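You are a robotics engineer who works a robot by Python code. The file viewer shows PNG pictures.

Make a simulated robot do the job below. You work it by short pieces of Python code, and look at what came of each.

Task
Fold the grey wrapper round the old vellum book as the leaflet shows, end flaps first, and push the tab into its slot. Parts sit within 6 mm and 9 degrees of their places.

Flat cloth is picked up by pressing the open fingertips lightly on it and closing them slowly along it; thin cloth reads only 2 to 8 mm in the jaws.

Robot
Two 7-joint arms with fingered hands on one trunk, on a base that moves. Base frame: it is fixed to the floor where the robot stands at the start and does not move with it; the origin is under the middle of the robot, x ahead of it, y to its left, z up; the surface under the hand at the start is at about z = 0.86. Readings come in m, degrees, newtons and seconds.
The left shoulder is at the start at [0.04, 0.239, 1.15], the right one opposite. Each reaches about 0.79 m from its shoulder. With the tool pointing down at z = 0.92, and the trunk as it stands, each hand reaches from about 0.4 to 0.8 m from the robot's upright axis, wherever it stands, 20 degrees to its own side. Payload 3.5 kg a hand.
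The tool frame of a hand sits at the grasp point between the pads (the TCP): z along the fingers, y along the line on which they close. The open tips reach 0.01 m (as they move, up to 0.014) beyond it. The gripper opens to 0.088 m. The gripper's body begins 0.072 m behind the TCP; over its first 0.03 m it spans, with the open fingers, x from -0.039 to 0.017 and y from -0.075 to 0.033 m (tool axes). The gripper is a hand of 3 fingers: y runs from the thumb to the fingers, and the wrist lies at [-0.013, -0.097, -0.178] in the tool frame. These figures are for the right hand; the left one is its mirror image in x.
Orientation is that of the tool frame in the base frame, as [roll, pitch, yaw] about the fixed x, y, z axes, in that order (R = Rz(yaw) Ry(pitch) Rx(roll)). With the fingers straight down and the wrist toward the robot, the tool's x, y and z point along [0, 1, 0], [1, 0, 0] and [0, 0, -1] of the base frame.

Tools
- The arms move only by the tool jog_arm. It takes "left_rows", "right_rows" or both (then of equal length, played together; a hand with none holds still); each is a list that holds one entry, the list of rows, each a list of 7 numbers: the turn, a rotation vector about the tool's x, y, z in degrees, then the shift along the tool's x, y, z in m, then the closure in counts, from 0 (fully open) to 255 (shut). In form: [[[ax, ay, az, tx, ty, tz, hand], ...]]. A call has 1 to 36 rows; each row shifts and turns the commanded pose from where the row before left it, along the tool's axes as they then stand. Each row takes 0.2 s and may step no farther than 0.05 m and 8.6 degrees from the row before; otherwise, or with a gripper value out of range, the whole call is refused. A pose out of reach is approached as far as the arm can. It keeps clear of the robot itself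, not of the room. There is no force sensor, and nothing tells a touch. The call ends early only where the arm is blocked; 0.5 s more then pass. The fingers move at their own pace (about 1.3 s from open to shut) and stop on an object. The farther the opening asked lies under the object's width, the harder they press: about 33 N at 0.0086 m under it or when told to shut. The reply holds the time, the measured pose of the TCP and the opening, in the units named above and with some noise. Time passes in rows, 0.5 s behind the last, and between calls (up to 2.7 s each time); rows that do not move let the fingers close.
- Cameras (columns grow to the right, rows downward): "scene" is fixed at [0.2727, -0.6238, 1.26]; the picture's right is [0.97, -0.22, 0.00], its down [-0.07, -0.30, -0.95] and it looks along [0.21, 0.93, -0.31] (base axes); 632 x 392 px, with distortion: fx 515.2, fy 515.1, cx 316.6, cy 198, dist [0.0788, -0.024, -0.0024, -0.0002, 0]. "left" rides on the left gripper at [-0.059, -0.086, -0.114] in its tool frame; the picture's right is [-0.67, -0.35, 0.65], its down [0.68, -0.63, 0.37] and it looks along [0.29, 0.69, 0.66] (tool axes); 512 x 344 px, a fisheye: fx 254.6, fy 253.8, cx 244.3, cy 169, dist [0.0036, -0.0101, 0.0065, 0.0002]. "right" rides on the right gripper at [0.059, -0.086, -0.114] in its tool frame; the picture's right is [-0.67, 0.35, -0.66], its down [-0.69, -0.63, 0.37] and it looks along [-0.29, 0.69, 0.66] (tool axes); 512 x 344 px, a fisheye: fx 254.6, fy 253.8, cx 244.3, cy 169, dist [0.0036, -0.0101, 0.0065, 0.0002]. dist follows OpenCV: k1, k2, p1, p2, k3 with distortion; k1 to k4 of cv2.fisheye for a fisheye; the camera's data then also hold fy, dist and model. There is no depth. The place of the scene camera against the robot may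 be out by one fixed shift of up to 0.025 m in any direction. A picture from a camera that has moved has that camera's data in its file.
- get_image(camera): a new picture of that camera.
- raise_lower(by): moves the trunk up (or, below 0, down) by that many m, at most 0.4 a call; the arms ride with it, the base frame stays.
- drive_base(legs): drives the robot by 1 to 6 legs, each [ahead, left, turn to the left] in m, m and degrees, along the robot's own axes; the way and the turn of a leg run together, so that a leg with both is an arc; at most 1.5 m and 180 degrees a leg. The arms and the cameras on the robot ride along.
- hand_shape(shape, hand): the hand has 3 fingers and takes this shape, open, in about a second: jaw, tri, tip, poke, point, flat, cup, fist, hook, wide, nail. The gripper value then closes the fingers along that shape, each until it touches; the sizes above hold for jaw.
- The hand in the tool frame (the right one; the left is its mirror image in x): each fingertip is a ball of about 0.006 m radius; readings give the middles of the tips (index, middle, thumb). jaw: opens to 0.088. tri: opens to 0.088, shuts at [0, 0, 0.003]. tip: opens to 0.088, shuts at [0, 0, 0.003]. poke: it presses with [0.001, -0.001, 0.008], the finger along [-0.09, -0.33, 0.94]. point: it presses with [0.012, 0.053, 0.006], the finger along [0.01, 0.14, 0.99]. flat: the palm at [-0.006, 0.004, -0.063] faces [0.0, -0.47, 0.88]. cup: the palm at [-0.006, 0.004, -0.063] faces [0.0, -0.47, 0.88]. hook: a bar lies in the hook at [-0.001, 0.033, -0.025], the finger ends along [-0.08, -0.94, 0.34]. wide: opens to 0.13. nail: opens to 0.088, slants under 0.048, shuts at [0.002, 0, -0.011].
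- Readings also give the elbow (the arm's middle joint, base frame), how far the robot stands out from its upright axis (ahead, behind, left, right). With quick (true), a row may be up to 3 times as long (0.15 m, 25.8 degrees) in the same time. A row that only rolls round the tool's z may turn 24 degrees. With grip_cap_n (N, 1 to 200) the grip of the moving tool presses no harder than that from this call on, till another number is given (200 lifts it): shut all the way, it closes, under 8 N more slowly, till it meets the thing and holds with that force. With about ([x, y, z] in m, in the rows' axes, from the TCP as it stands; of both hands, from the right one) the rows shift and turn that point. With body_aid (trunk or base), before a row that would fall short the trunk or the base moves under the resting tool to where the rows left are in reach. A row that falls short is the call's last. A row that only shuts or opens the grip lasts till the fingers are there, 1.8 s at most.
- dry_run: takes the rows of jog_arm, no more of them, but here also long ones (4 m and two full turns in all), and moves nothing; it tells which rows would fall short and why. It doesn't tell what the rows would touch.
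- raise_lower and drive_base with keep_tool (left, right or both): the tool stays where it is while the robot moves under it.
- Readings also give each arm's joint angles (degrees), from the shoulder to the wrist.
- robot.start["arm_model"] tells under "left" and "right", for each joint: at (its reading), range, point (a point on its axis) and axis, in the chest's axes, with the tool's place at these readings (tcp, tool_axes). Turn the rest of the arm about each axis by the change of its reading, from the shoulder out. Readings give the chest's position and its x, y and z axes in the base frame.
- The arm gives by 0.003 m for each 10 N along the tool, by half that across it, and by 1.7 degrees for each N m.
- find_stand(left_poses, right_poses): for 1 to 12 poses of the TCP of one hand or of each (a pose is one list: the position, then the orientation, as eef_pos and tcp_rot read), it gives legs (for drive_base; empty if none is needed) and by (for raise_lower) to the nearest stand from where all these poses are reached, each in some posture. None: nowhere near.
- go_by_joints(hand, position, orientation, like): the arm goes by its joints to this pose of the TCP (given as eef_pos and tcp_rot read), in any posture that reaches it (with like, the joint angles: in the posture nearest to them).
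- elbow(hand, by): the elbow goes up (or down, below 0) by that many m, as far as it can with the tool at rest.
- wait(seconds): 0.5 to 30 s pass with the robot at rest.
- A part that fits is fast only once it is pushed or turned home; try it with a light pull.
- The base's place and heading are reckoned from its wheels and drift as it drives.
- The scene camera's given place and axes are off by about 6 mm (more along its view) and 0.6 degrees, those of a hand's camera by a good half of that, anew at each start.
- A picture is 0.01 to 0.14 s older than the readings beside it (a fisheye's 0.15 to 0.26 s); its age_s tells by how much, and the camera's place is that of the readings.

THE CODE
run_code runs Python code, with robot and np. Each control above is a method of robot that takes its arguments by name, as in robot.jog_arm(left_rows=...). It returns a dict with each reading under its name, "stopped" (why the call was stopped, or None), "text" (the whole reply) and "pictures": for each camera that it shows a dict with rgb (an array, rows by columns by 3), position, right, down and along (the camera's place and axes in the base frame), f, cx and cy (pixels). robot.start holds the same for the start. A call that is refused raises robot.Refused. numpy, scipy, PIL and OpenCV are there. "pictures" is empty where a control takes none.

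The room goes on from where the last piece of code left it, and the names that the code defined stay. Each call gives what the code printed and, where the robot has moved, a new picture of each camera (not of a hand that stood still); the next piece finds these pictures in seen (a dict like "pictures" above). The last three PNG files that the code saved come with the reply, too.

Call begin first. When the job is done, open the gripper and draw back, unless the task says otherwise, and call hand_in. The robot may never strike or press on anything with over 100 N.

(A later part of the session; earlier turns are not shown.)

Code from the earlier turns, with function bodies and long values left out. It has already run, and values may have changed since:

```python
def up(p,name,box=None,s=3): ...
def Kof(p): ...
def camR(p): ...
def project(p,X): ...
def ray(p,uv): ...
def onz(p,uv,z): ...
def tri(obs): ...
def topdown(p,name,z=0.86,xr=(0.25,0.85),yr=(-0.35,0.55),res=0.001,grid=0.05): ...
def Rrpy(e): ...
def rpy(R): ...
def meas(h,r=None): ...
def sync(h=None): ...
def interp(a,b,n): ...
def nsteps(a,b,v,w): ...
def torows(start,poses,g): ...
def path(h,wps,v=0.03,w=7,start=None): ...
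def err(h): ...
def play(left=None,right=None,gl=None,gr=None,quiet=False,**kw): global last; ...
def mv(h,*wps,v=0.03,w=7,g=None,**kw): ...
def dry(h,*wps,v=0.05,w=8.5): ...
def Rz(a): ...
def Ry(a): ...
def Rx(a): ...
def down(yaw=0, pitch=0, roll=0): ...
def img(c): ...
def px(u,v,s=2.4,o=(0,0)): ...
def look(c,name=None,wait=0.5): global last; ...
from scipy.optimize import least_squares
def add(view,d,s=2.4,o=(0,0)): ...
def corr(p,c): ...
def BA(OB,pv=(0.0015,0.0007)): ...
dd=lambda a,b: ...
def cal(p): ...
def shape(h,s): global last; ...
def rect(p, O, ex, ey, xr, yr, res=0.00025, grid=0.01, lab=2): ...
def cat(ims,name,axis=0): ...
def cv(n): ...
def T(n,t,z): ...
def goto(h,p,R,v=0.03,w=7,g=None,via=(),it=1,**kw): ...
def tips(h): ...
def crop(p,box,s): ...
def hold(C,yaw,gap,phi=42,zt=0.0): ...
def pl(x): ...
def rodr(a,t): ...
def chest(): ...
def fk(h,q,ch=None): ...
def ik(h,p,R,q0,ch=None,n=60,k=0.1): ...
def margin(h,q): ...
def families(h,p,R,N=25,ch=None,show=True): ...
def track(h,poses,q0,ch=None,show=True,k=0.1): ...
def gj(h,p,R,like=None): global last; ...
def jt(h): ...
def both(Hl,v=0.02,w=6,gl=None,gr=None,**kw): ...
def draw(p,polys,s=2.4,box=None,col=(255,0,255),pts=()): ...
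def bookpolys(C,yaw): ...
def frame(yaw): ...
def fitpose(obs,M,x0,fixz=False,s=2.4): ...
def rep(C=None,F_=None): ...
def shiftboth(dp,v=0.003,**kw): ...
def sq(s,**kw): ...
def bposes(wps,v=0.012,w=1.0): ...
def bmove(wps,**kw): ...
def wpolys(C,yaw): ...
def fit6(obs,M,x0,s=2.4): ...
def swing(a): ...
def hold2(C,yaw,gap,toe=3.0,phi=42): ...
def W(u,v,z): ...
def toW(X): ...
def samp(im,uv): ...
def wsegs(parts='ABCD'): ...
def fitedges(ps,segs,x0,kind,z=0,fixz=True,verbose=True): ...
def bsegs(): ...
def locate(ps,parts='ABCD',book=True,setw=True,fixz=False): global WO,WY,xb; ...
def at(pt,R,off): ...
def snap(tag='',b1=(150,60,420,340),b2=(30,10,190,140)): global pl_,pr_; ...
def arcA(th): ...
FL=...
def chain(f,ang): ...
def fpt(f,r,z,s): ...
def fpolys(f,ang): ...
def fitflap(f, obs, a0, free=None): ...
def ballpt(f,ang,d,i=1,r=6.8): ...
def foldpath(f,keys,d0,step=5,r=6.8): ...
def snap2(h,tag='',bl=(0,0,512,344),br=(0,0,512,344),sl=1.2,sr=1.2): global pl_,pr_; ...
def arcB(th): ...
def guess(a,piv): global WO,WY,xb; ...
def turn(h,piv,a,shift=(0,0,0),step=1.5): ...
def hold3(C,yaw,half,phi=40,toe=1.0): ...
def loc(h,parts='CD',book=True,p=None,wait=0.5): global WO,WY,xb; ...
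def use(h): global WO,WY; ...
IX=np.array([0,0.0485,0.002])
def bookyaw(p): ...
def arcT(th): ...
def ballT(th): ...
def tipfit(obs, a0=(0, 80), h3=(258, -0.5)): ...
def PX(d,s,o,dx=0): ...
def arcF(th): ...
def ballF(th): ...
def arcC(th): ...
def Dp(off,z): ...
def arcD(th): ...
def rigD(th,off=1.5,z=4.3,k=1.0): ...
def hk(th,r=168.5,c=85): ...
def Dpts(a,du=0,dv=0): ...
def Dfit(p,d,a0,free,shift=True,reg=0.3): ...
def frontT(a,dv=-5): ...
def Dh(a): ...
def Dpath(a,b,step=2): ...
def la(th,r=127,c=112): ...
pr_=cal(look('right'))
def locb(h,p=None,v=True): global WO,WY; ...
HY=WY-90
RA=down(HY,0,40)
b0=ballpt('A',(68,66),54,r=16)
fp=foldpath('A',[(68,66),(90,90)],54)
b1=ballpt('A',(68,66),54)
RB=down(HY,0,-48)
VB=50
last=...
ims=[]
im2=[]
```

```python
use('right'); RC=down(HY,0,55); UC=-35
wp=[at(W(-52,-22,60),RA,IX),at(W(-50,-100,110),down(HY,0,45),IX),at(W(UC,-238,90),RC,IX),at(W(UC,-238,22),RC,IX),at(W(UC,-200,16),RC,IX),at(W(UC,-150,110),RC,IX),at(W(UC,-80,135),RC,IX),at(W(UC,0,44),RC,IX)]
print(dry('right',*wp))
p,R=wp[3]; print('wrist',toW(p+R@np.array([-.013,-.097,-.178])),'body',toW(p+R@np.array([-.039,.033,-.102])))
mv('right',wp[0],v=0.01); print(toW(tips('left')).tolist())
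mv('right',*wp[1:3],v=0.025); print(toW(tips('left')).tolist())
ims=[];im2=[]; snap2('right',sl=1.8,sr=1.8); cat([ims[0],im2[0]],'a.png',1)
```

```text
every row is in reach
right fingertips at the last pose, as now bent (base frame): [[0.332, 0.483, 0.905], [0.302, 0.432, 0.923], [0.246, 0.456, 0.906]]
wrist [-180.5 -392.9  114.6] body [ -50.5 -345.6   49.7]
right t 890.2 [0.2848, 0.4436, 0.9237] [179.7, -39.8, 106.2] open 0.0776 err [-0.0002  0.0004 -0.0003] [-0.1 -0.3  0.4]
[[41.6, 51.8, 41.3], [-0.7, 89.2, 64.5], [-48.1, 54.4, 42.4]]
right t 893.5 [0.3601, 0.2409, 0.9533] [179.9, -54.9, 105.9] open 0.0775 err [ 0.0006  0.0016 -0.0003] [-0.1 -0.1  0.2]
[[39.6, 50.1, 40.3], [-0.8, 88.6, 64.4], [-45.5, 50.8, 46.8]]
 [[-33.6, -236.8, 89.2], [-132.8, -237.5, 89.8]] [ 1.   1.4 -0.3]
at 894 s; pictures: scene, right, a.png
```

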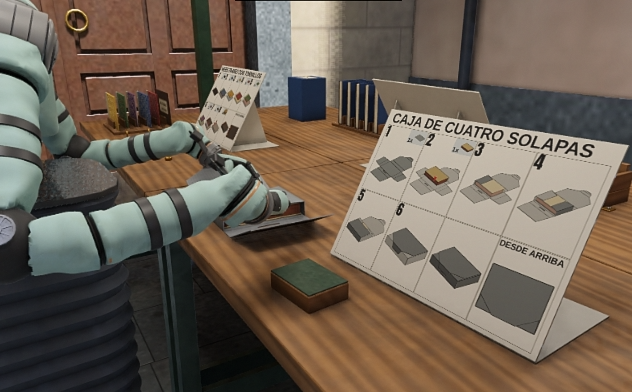

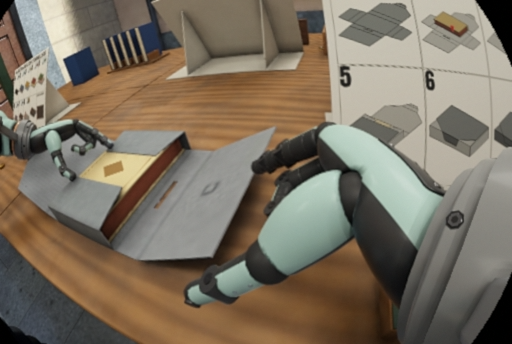

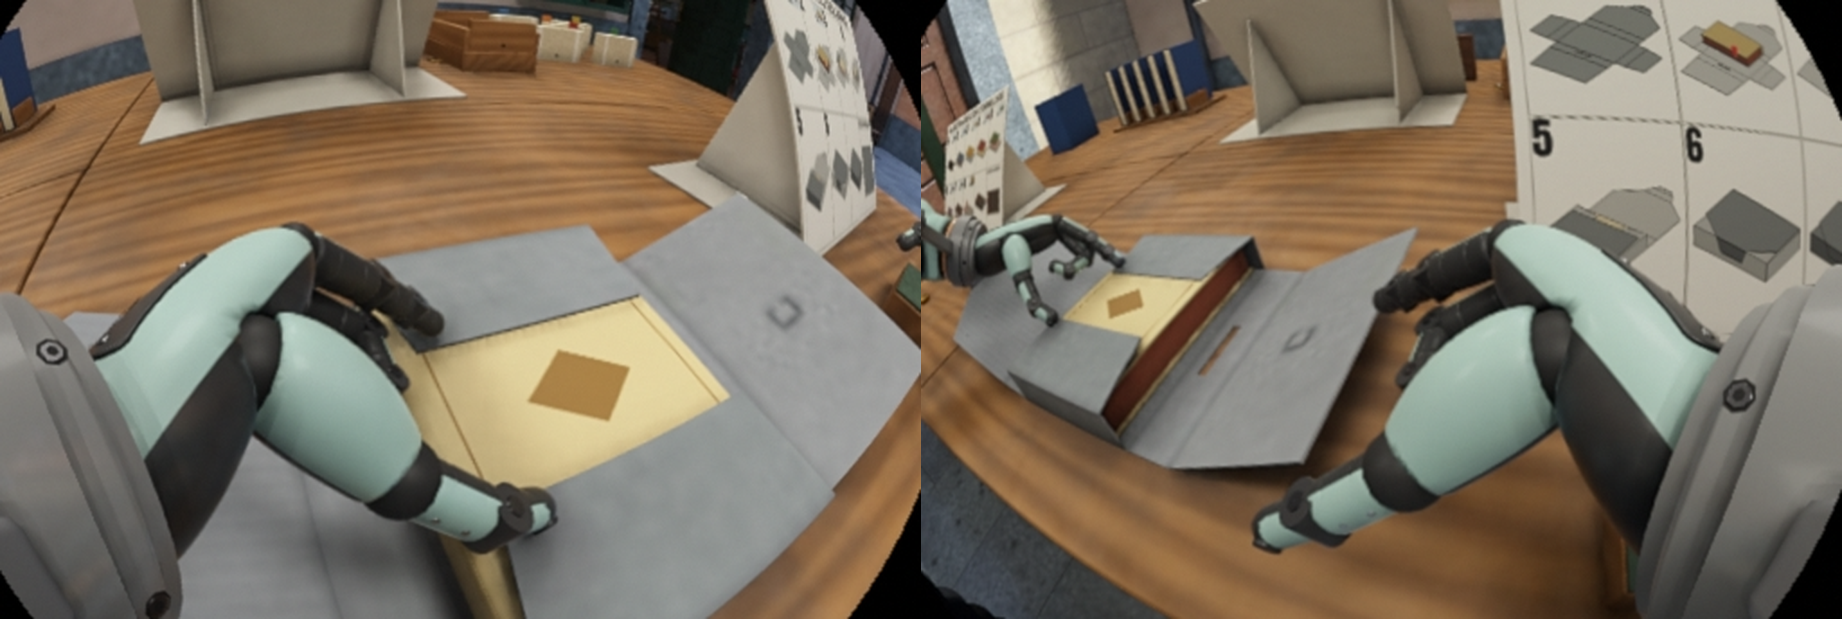

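```python
use('right'); ims=[];im2=[]
mv('right',wp[3],v=0.02); mv('right',at(W(UC,-203,17),RC,IX),v=0.012); snap2('right')
keys=[(0,22),(5,42),(88,48)]
fpC=foldpath('C',keys,98,step=3); b=ballpt('C',(0,22),98)
mv('right',at(W(UC,-b[0],b[1]),RC,IX),*[at(W(UC,-r,z),RC,IX) for r,z in fpC[:17]],v=0.012); snap2('right'); print(toW(tips('left')).tolist())
mv('right',*[at(W(UC,-r,z),RC,IX) for r,z in fpC[17:]],v=0.012); snap2('right'); print(toW(tips('left')).tolist())
cat(ims,'a.png',1); cat(im2,'b.png',1)
```

```text
right t 897.0 [0.3604, 0.2392, 0.8841] [179.9, -54.9, 106.0] open 0.0775 err [ 0.0009 -0.0001 -0.0015] [-0.1 -0.1  0.3]
right t 898.2 [0.3501, 0.2739, 0.8812] [179.8, -54.8, 106.0] open 0.0775 err [-0.      0.0008  0.0006] [-0.2 -0.2  0.2]
 [[-34.4, -202.3, 17.2], [-133.6, -203.0, 17.6]] [0.2 0.8 0.6]
right t 902.7 [0.3345, 0.3322, 0.9645] [-179.9, -54.9, 105.6] open 0.0736 err [ 0.0005  0.0013 -0.0007] [-0.1  0.   0.1]
 [[-41.8, -140.5, 101.0], [-132.9, -142.5, 101.1]] [ 0.8  1.1 -0.7]
[[43.4, 52.7, 40.3], [0.3, 88.5, 64.4], [-43.7, 50.3, 46.6]]
right t 908.6 [0.2993, 0.4539, 0.9625] [179.9, -54.9, 105.8] open 0.0749 err [-0.0007  0.0013 -0.0023] [-0.1 -0.1  0.1]
 [[-44.5, -13.4, 97.6], [-134.9, -16.2, 99.7]] [-0.3  1.4 -2.3]
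[[44.0, 51.4, 39.8], [0.8, 88.8, 64.1], [-42.4, 51.9, 45.3]]
at 909 s; pictures: scene, right, a.png, b.png
```

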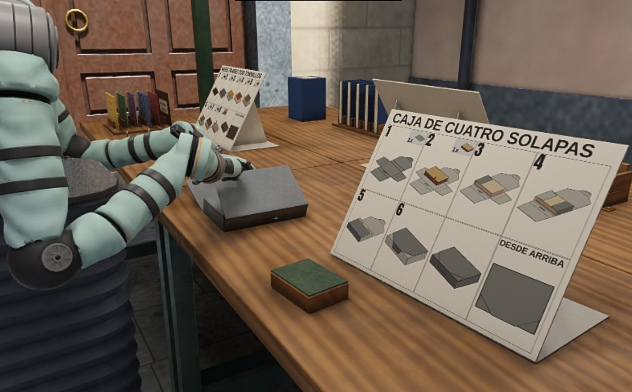

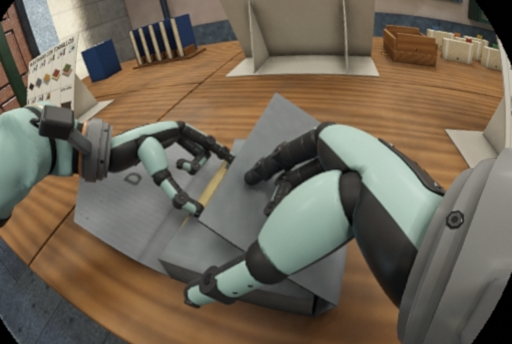

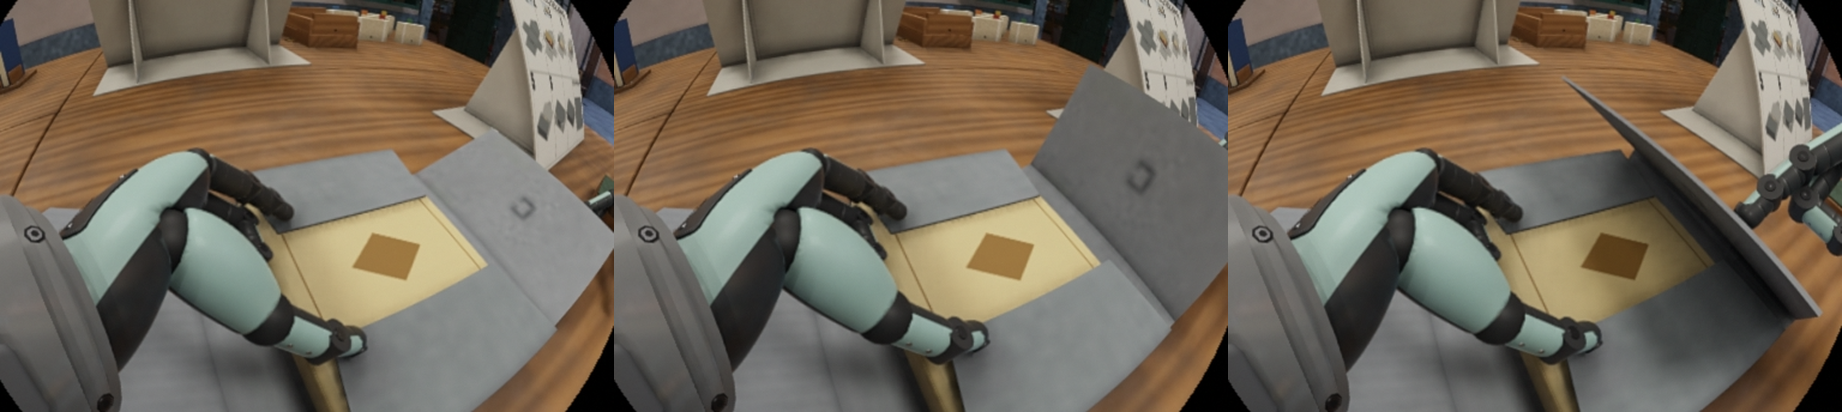

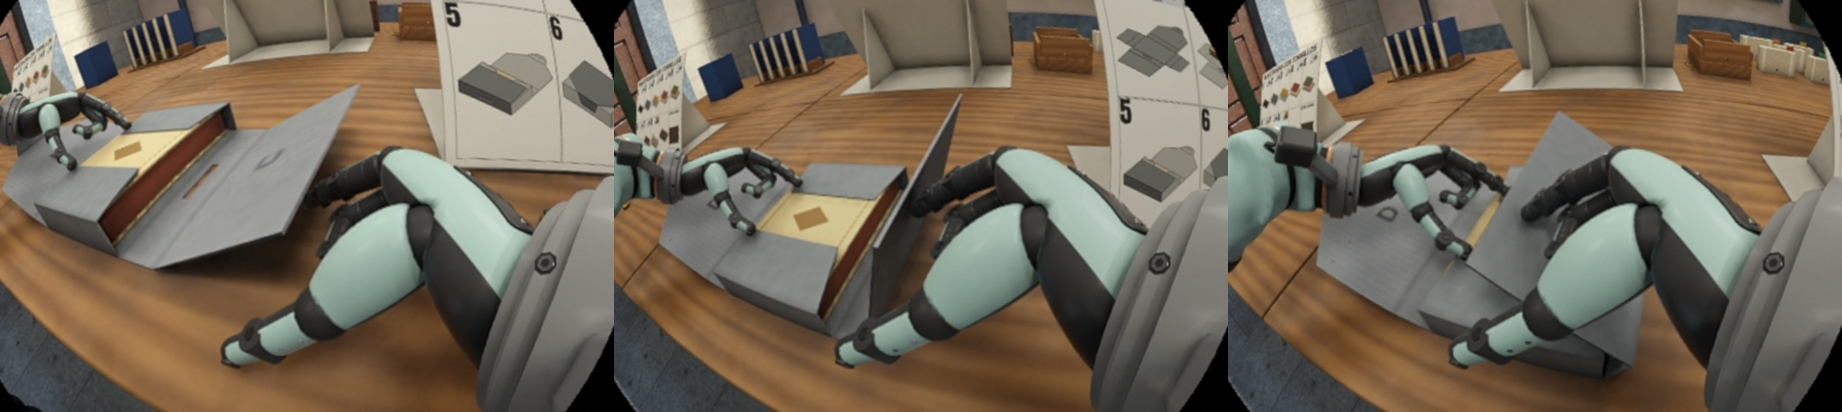

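```python
use('right'); box=(150,80,380,344)
cat([draw(pr_,fpolys('C',(88,48))+fpolys('A',(90,88)),s=4,box=box),crop(pr_,box,4)],'a.png',1)
```

```text
at 909 s; pictures: a.png
```

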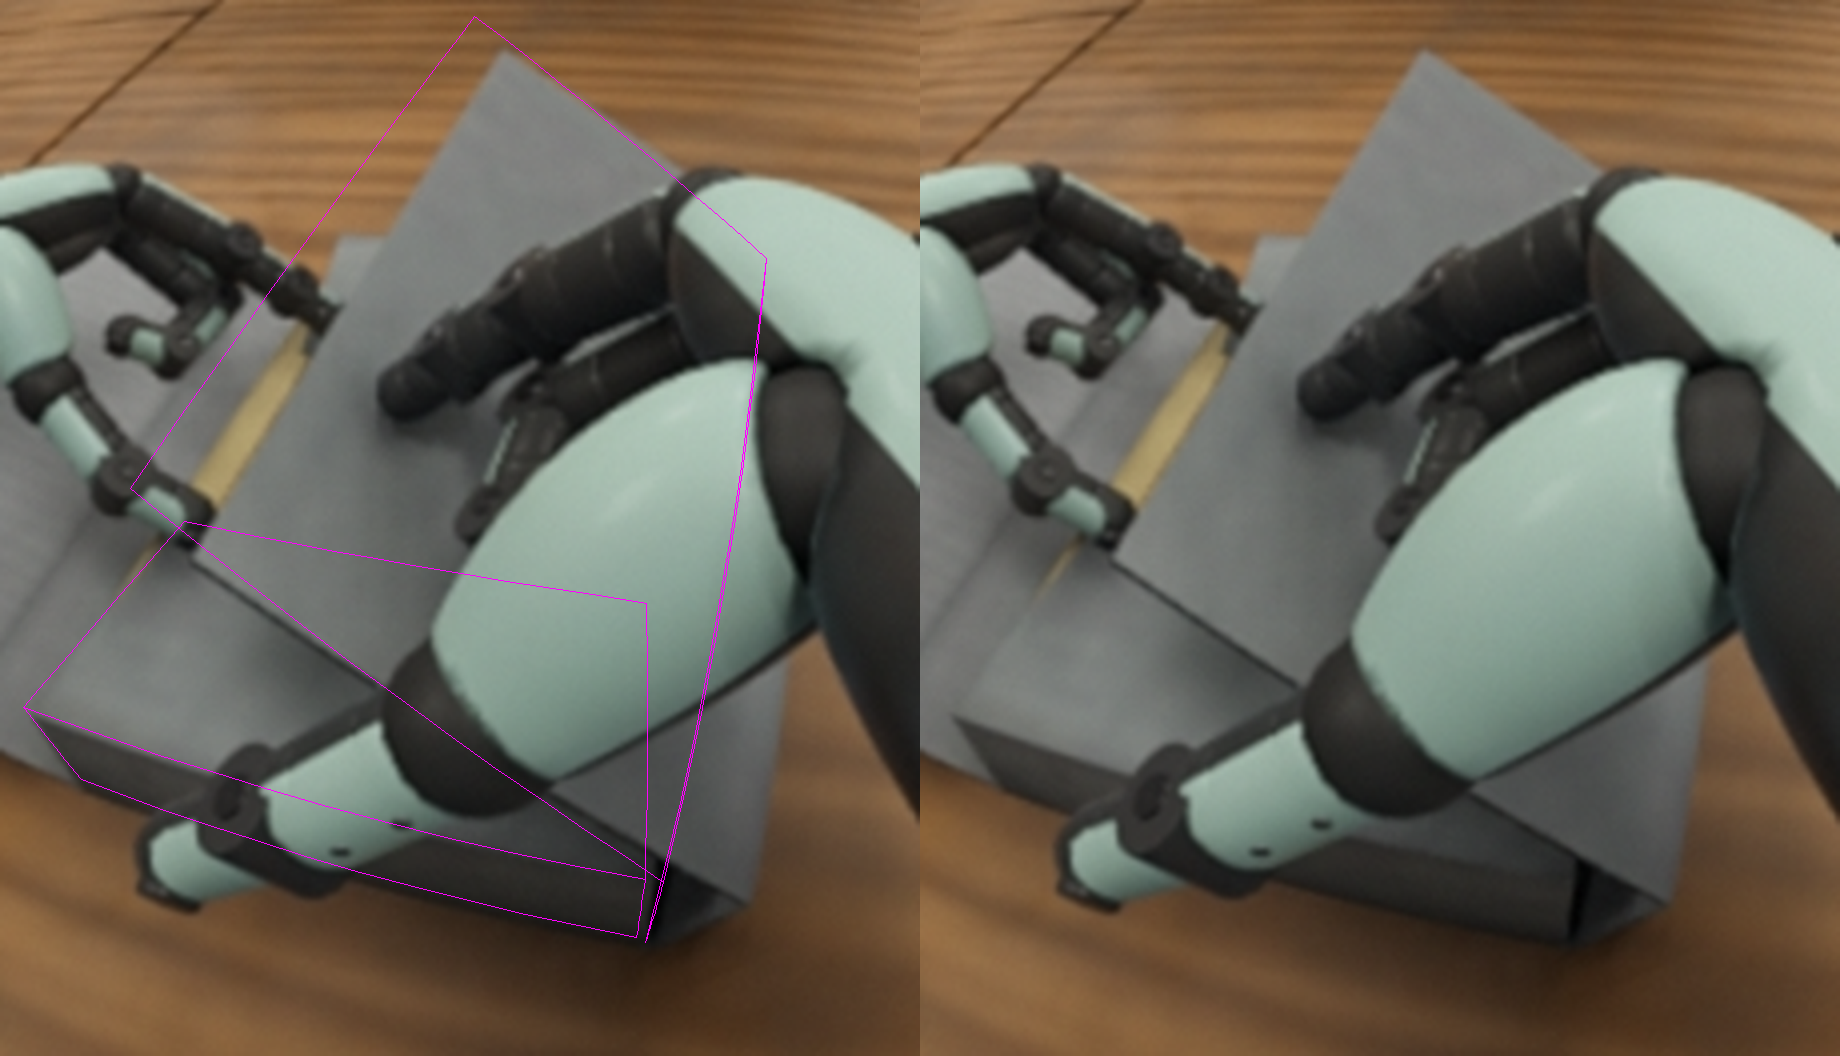

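```python
def Cpts(a,du=0,dv=0):
    P=chain('C',a); o={}; w=FL['C'][3]
    for n,sg in(('-',-1),('+',1)):
        for k,i in(('h1',0),('h2',1),('e',2)): o[k+n]=W(du+sg*w[i],dv-P[i][0],P[i][1])
    return o
def Cfit(p,d,a0,reg=0.3):
    def f(x):
        o=Cpts(x[:2],*x[2:]); return np.r_[np.concatenate([project(p,o[k])[0]-np.array(d[k]) for k in d]),x[2:]*reg]
    r=least_squares(f,np.r_[a0,0,0]); print('C',r.x.round(1),'rms',np.sqrt(np.mean(r.fun[:-2]**2)).round(2),chain('C',r.x[:2]).round(1).tolist()); return r.x
x=Cfit(pr_,PX({'e+':(503,50),'e-':(192,560),'h2-':(750,903),'h1-':(662,945)},4,(150,80)),(70,60))
print(toW(tips('right')).tolist())
```

```text
C [68.6 73.9 -0.6 -3.5] rms 0.88 [[72.5, -1.0], [86.2, 33.9], [-5.3, 104.0]]
[[-44.5, -13.4, 97.6], [-86.8, -53.6, 116.3], [-134.9, -16.2, 99.7]]
at 909 s; pictures: none, as the robot has not moved
```

```python
use('right'); ims=[];im2=[]
fp2=foldpath('C',[(69,73),(89,84)],98,step=3)
mv('right',*[at(W(UC,-r-2,z),RC,IX) for r,z in fp2],v=0.01); snap2('right',sl=1.8,sr=1.8); print(toW(tips('left')).tolist())
cat([ims[0],im2[0]],'a.png',1)
box=(150,80,380,344); cat([draw(pr_,fpolys('C',(89,84)),s=3.5,box=box),crop(pr_,box,3.5)],'b.png',1)
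```

```text
right t 913.4 [0.2902, 0.4851, 0.9181] [179.9, -54.9, 105.8] open 0.075 err [-0.0005 -0.0009 -0.0003] [-0.1 -0.1  0.1]
 [[-44.9, 19.1, 53.2], [-135.3, 16.3, 55.3]] [-0.7 -0.7 -0.3]
[[42.7, 52.1, 39.7], [0.6, 88.7, 64.1], [-45.4, 52.2, 42.1]]
at 914 s; pictures: scene, right, left, a.png, b.png
```

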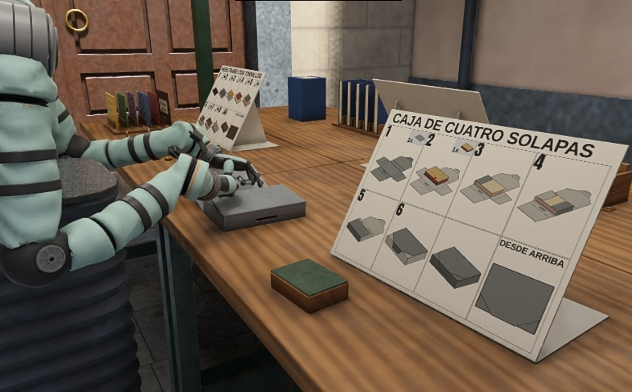

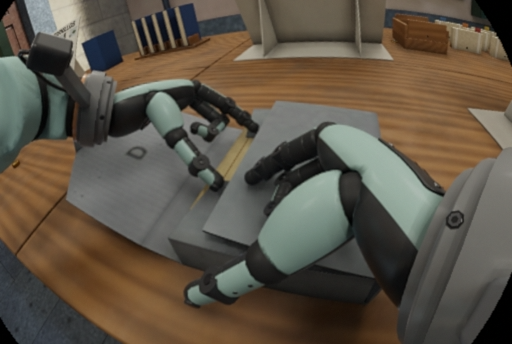

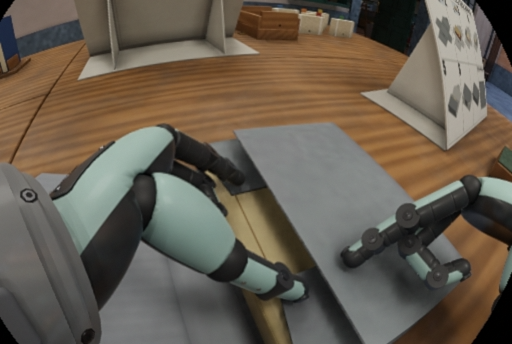

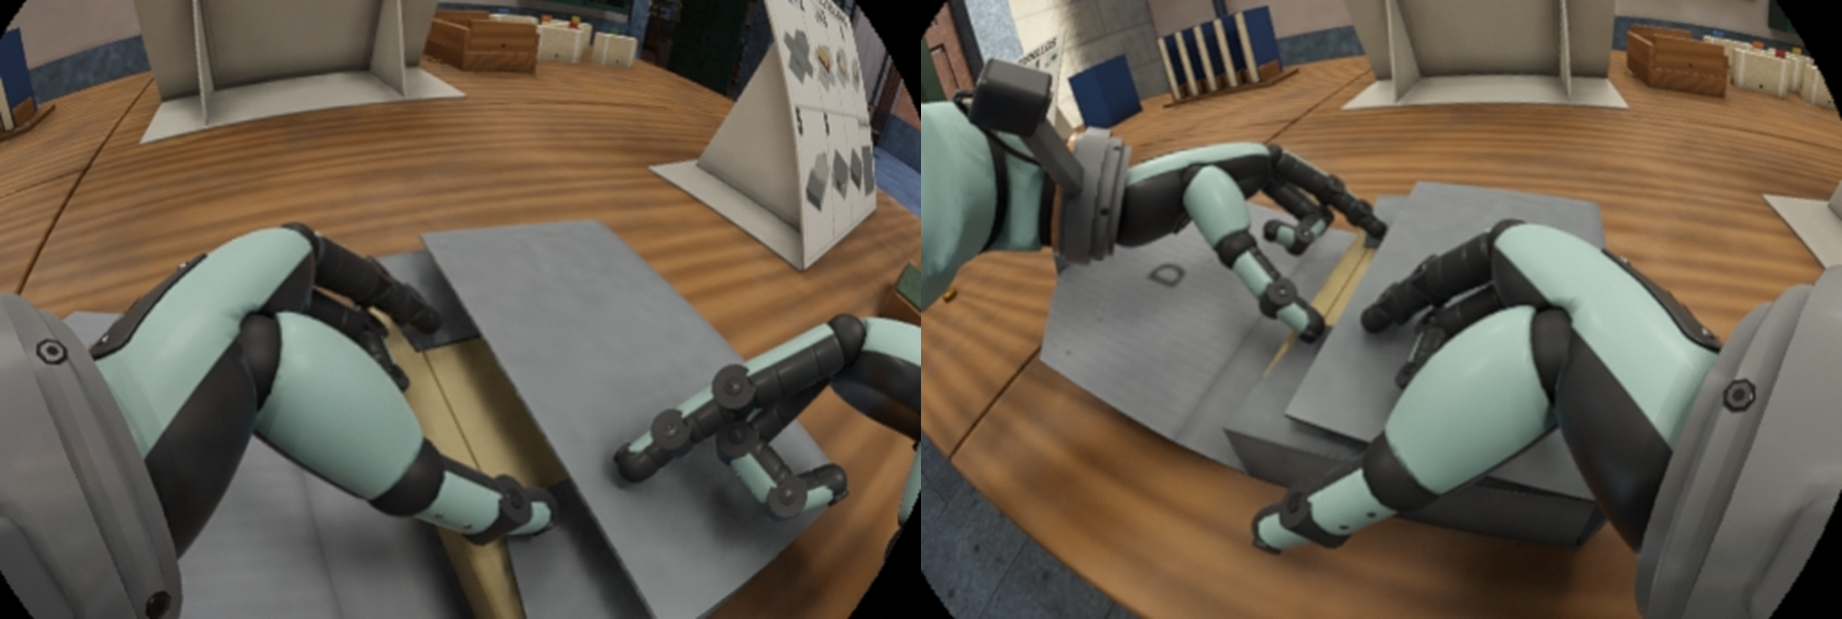

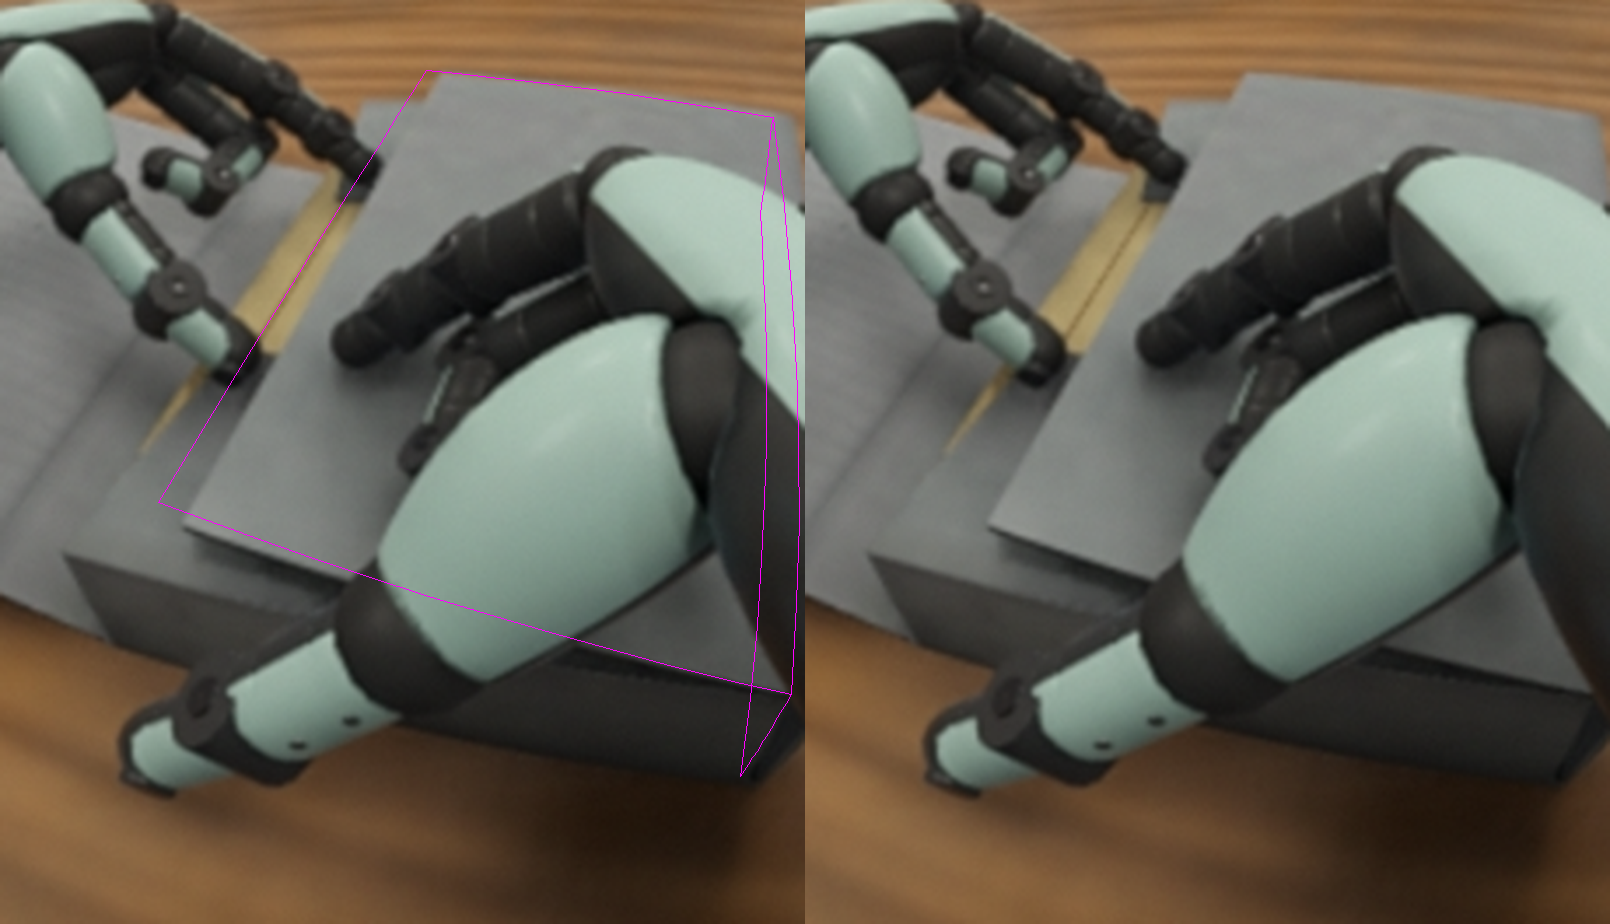

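```python
use('right'); ims=[];im2=[]
mv('right',at(W(UC,23,46),RC,IX),at(W(UC,25,41.5),RC,IX),v=0.003); snap2('right',sl=1.8,sr=1.8); print(toW(tips('left')).tolist())
cat([ims[0],im2[0]],'a.png',1)
box=(150,80,400,344); cat([draw(pr_,fpolys('C',(90,90)),s=3.5,box=box),crop(pr_,box,3.5)],'b.png',1)
```

```text
right t 917.2 [0.2868, 0.4922, 0.9056] [179.3, -55.0, 106.2] open 0.0743 err [-0.002  -0.0005  0.0005] [ 0.1 -0.4  0. ]
 [[-46.4, 28.8, 42.2], [-136.7, 24.1, 42.5]] [-2.1  0.1  0.5]
[[47.4, 51.9, 40.1], [0.4, 88.7, 64.0], [-47.4, 54.2, 42.3]]
at 917 s; pictures: scene, right, a.png, b.png
```

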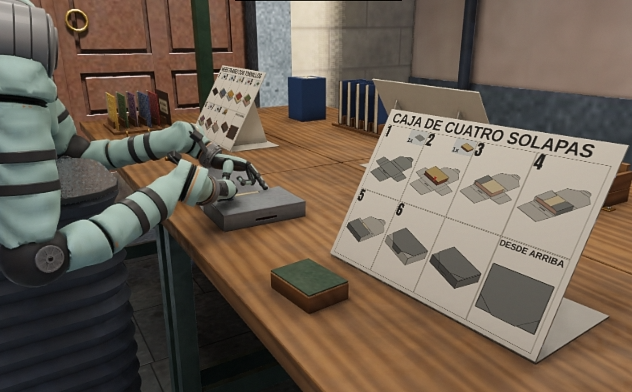

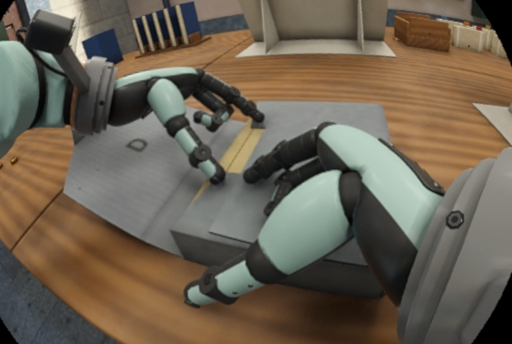

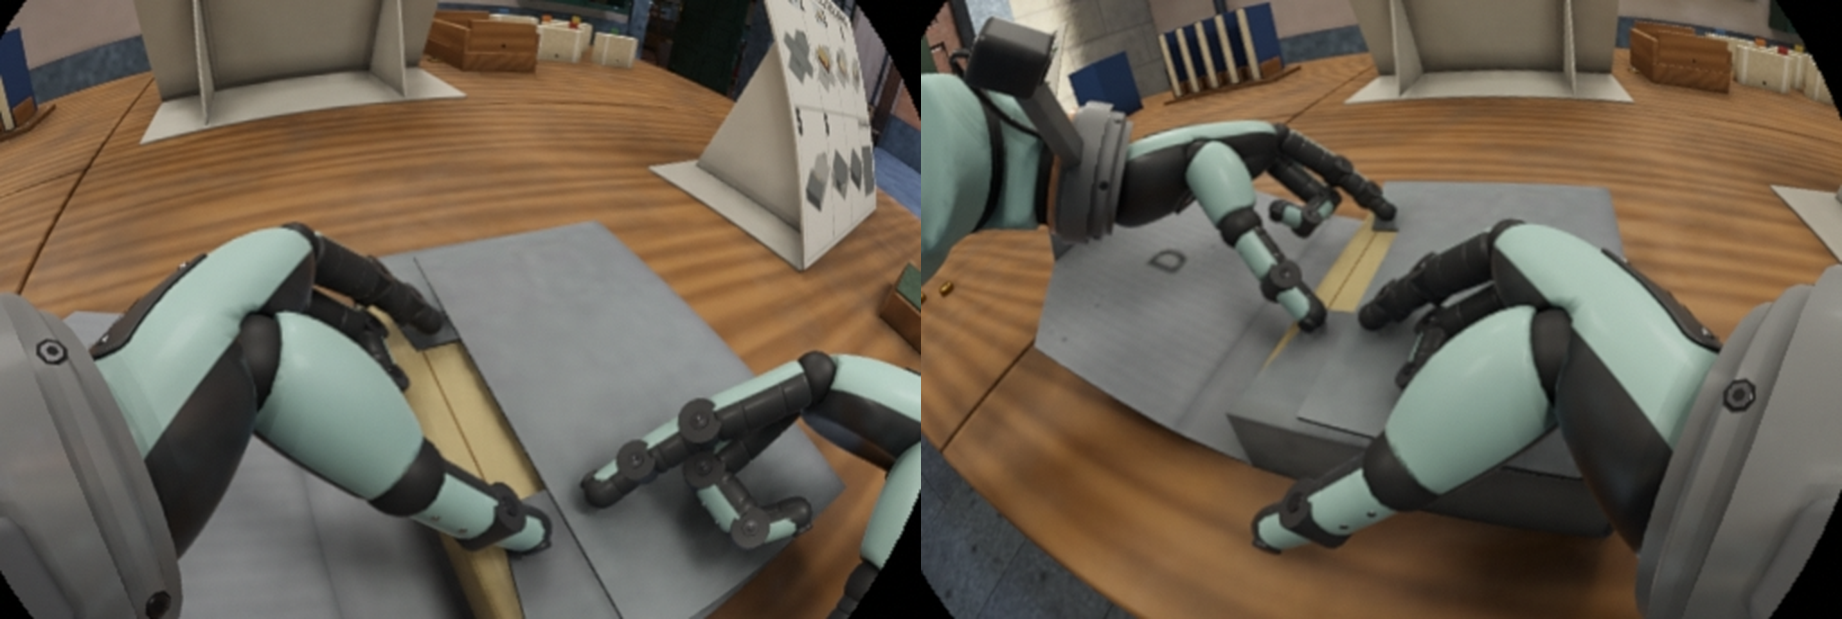

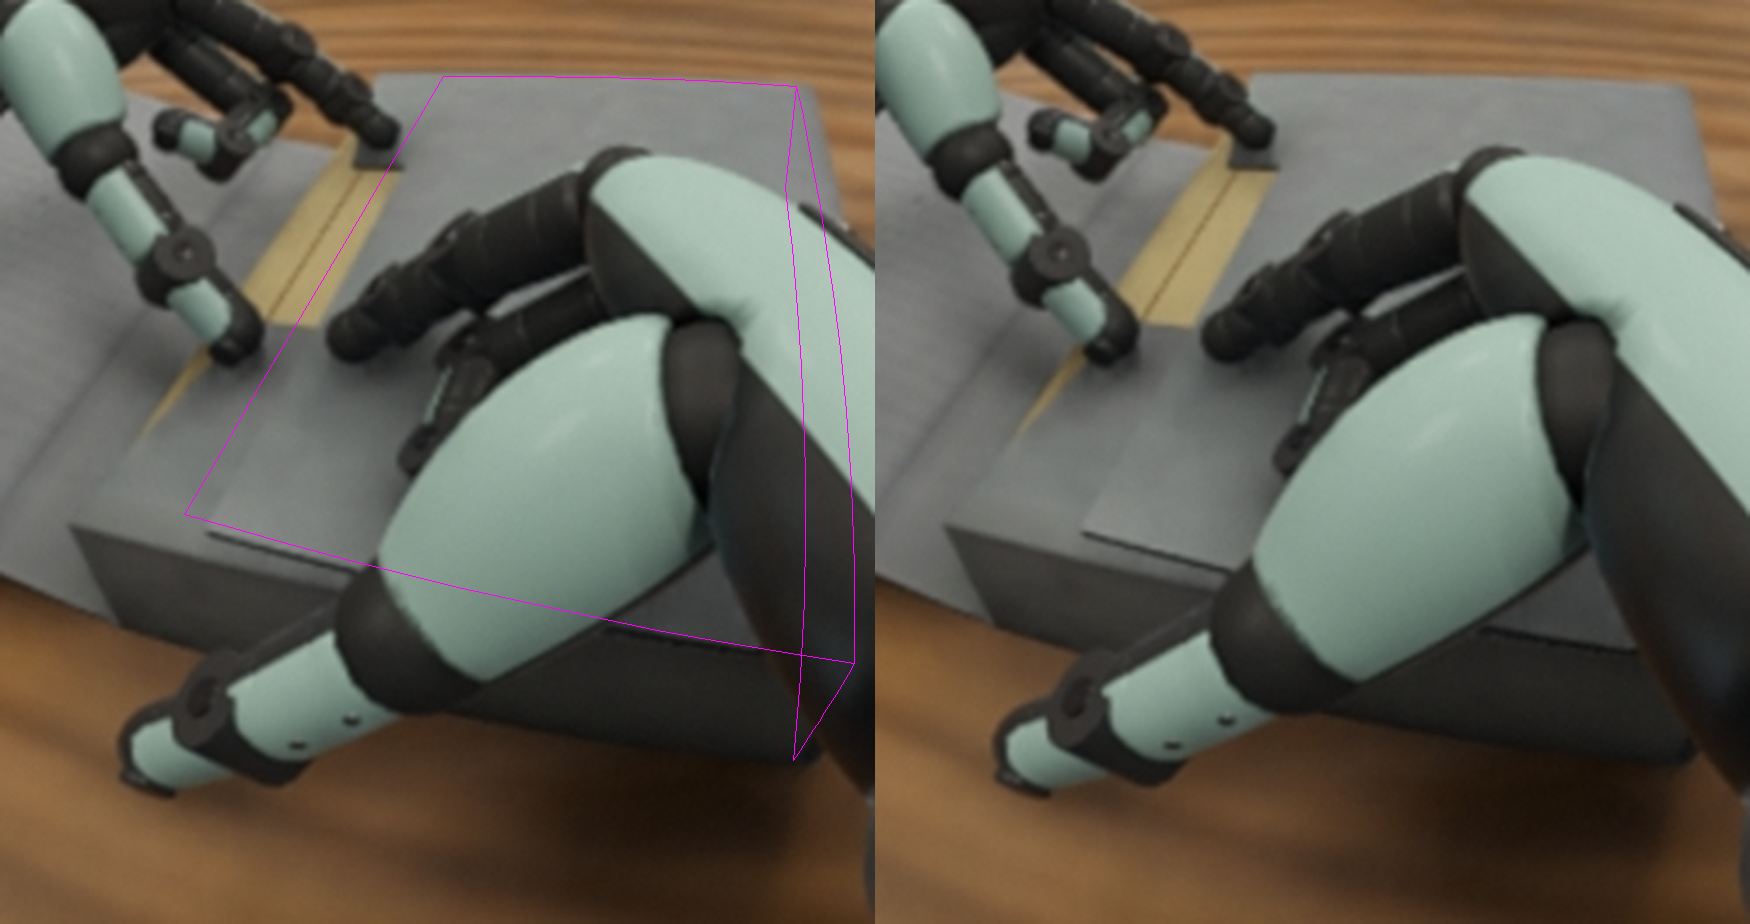

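```python
use('left'); ims=[];im2=[]
mv('left',at(W(52.8,58,56),RB,IX),v=0.006)
mv('left',at(W(86,24,58),RB,IX),v=0.012); snap2('left')
mv('left',at(W(86,22,41),RB,IX),v=0.004); snap2('left'); print(toW(tips('right')).tolist())
cat(ims,'a.png',1); cat(im2,'b.png',1)
```

```text
left t 920.4 [0.3613, 0.5539, 0.9203] [180.0, 47.8, 105.4] open 0.0764 err [-0.0017  0.0005  0.0005] [ 0.2  0.1 -0.2]
left t 921.8 [0.4025, 0.529, 0.9224] [180.0, 47.8, 105.4] open 0.0764 err [-0.0016 -0.0006  0.0006] [ 0.2  0.1 -0.2]
 [[84.4, 23.2, 57.7], [-14.0, 24.7, 59.4]] [-1.7 -0.1  0.6]
left t 923.4 [0.404, 0.528, 0.9054] [180.0, 47.8, 105.4] open 0.0764 err [-0.0006  0.0003  0.0006] [ 0.2  0.1 -0.2]
 [[85.6, 21.9, 40.7], [-12.8, 23.4, 42.4]] [-0.5  0.5  0.6]
[[-45.8, 24.8, 43.3], [-88.3, -15.7, 60.7], [-136.4, 21.7, 43.7]]
at 923 s; pictures: scene, left, a.png, b.png
```

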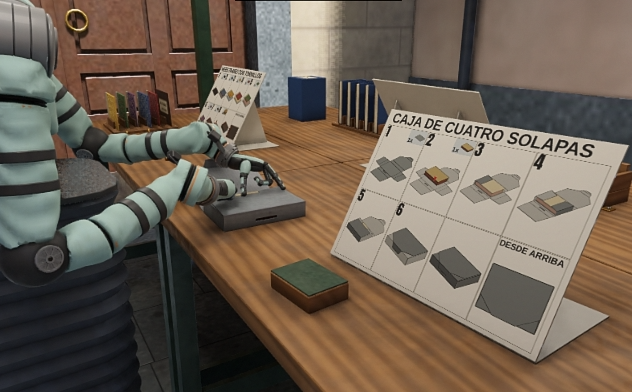

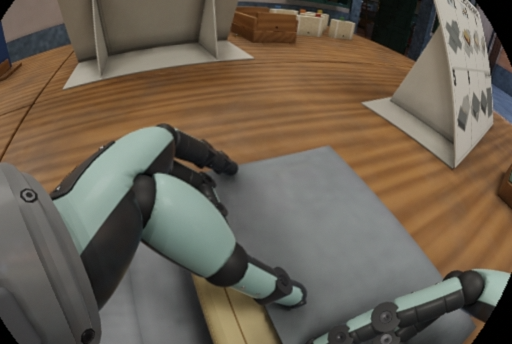

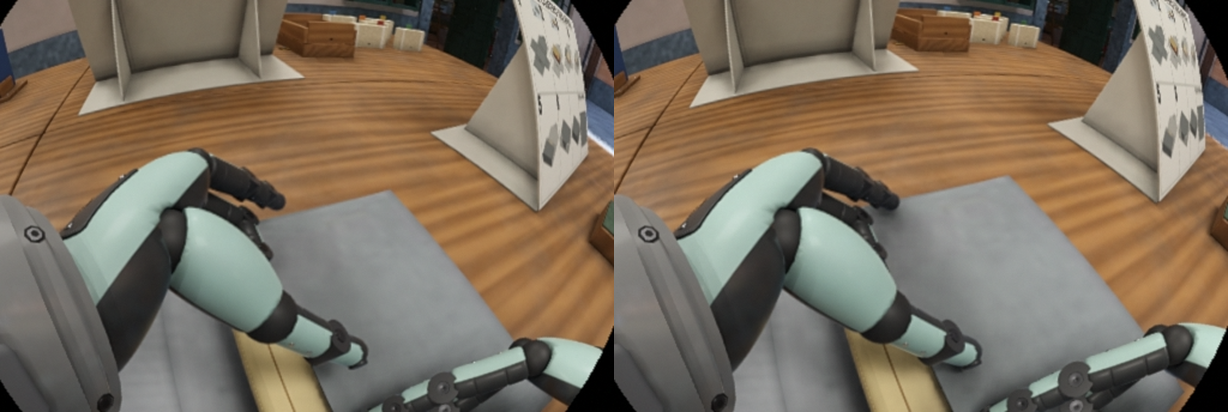

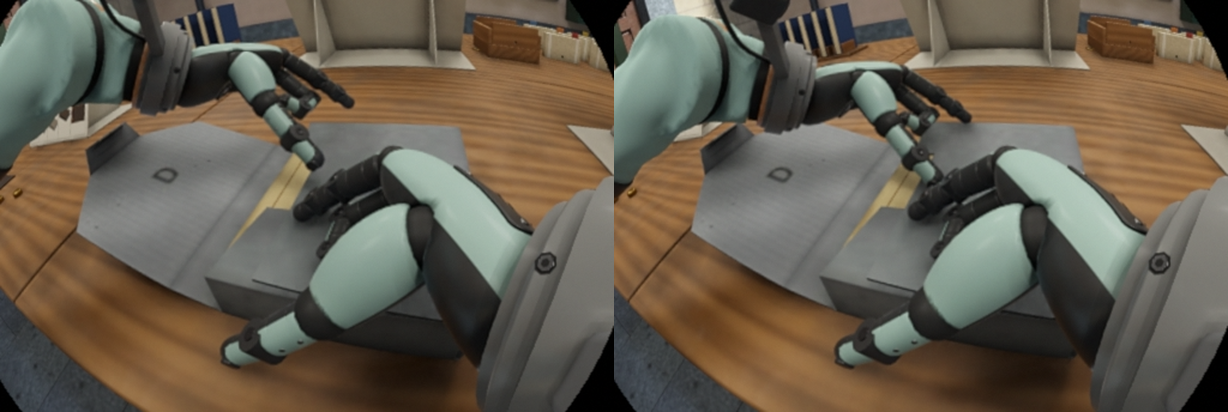

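```python
use('right'); ims=[];im2=[]
mv('right',at(W(UC,18,62),RC,IX),v=0.008); print(toW(tips('left')).tolist())
mv('right',at(W(-40,-110,75),RC,IX),v=0.025)
shape('right','poke'); print(toW(tips('right')).tolist())
goto('right',W(-80,-125,60),down(HY,0,55))
snap2('right',sl=1.8,sr=1.8); print(toW(tips('left')).tolist())
cat([ims[0],im2[0]],'a.png',1)
box=(40,80,340,344); cat([draw(pr_,fpolys('C',(90,90))+fpolys('A',(90,90))+[[W(-26,-72.5,10),W(26,-72.5,10),W(26,-72.5,16.5),W(-26,-72.5,16.5),W(-26,-72.5,10)]],s=3.2,box=box),crop(pr_,box,3.2)],'b.png',1)
```

```text
right t 926.6 [0.2893, 0.4863, 0.9235] [180.0, -54.9, 105.7] open 0.0783 err [-0.0014  0.0004 -0.0021] [-0.1 -0.   0.1]
[[87.0, 23.6, 41.3], [35.7, 59.6, 65.1], [-11.4, 25.1, 43.1]]
right t 928.3 [0.3192, 0.3611, 0.9373] [179.9, -55.1, 105.8] open 0.0783 err [-0.0011 -0.0002 -0.0013] [ 0.1 -0.   0.1]
right poke 0.0 [[0.0016, 0.0042, 0.0043], [-0.0079, -0.0025, -0.0373], [0.0108, 0.0019, -0.0308]]
[[-85.0, -106.7, 73.2], [-91.6, -146.2, 89.2], [-87.3, -130.2, 100.8]]
right t 931.4 [0.332, 0.3496, 0.9234] [-180.0, -54.9, 105.8] open 0.0 err [-0.0001 -0.0011  0.0009] [-0.1 -0.   0.2]
 [[-80.4, -121.7, 60.6], [-83.4, -151.1, 84.9]] [-0.4 -1.   0.9]
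[[86.3, 23.6, 41.1], [35.2, 59.6, 64.9], [-7.4, 25.4, 43.4]]
at 932 s; pictures: scene, right, left, a.png, b.png
```

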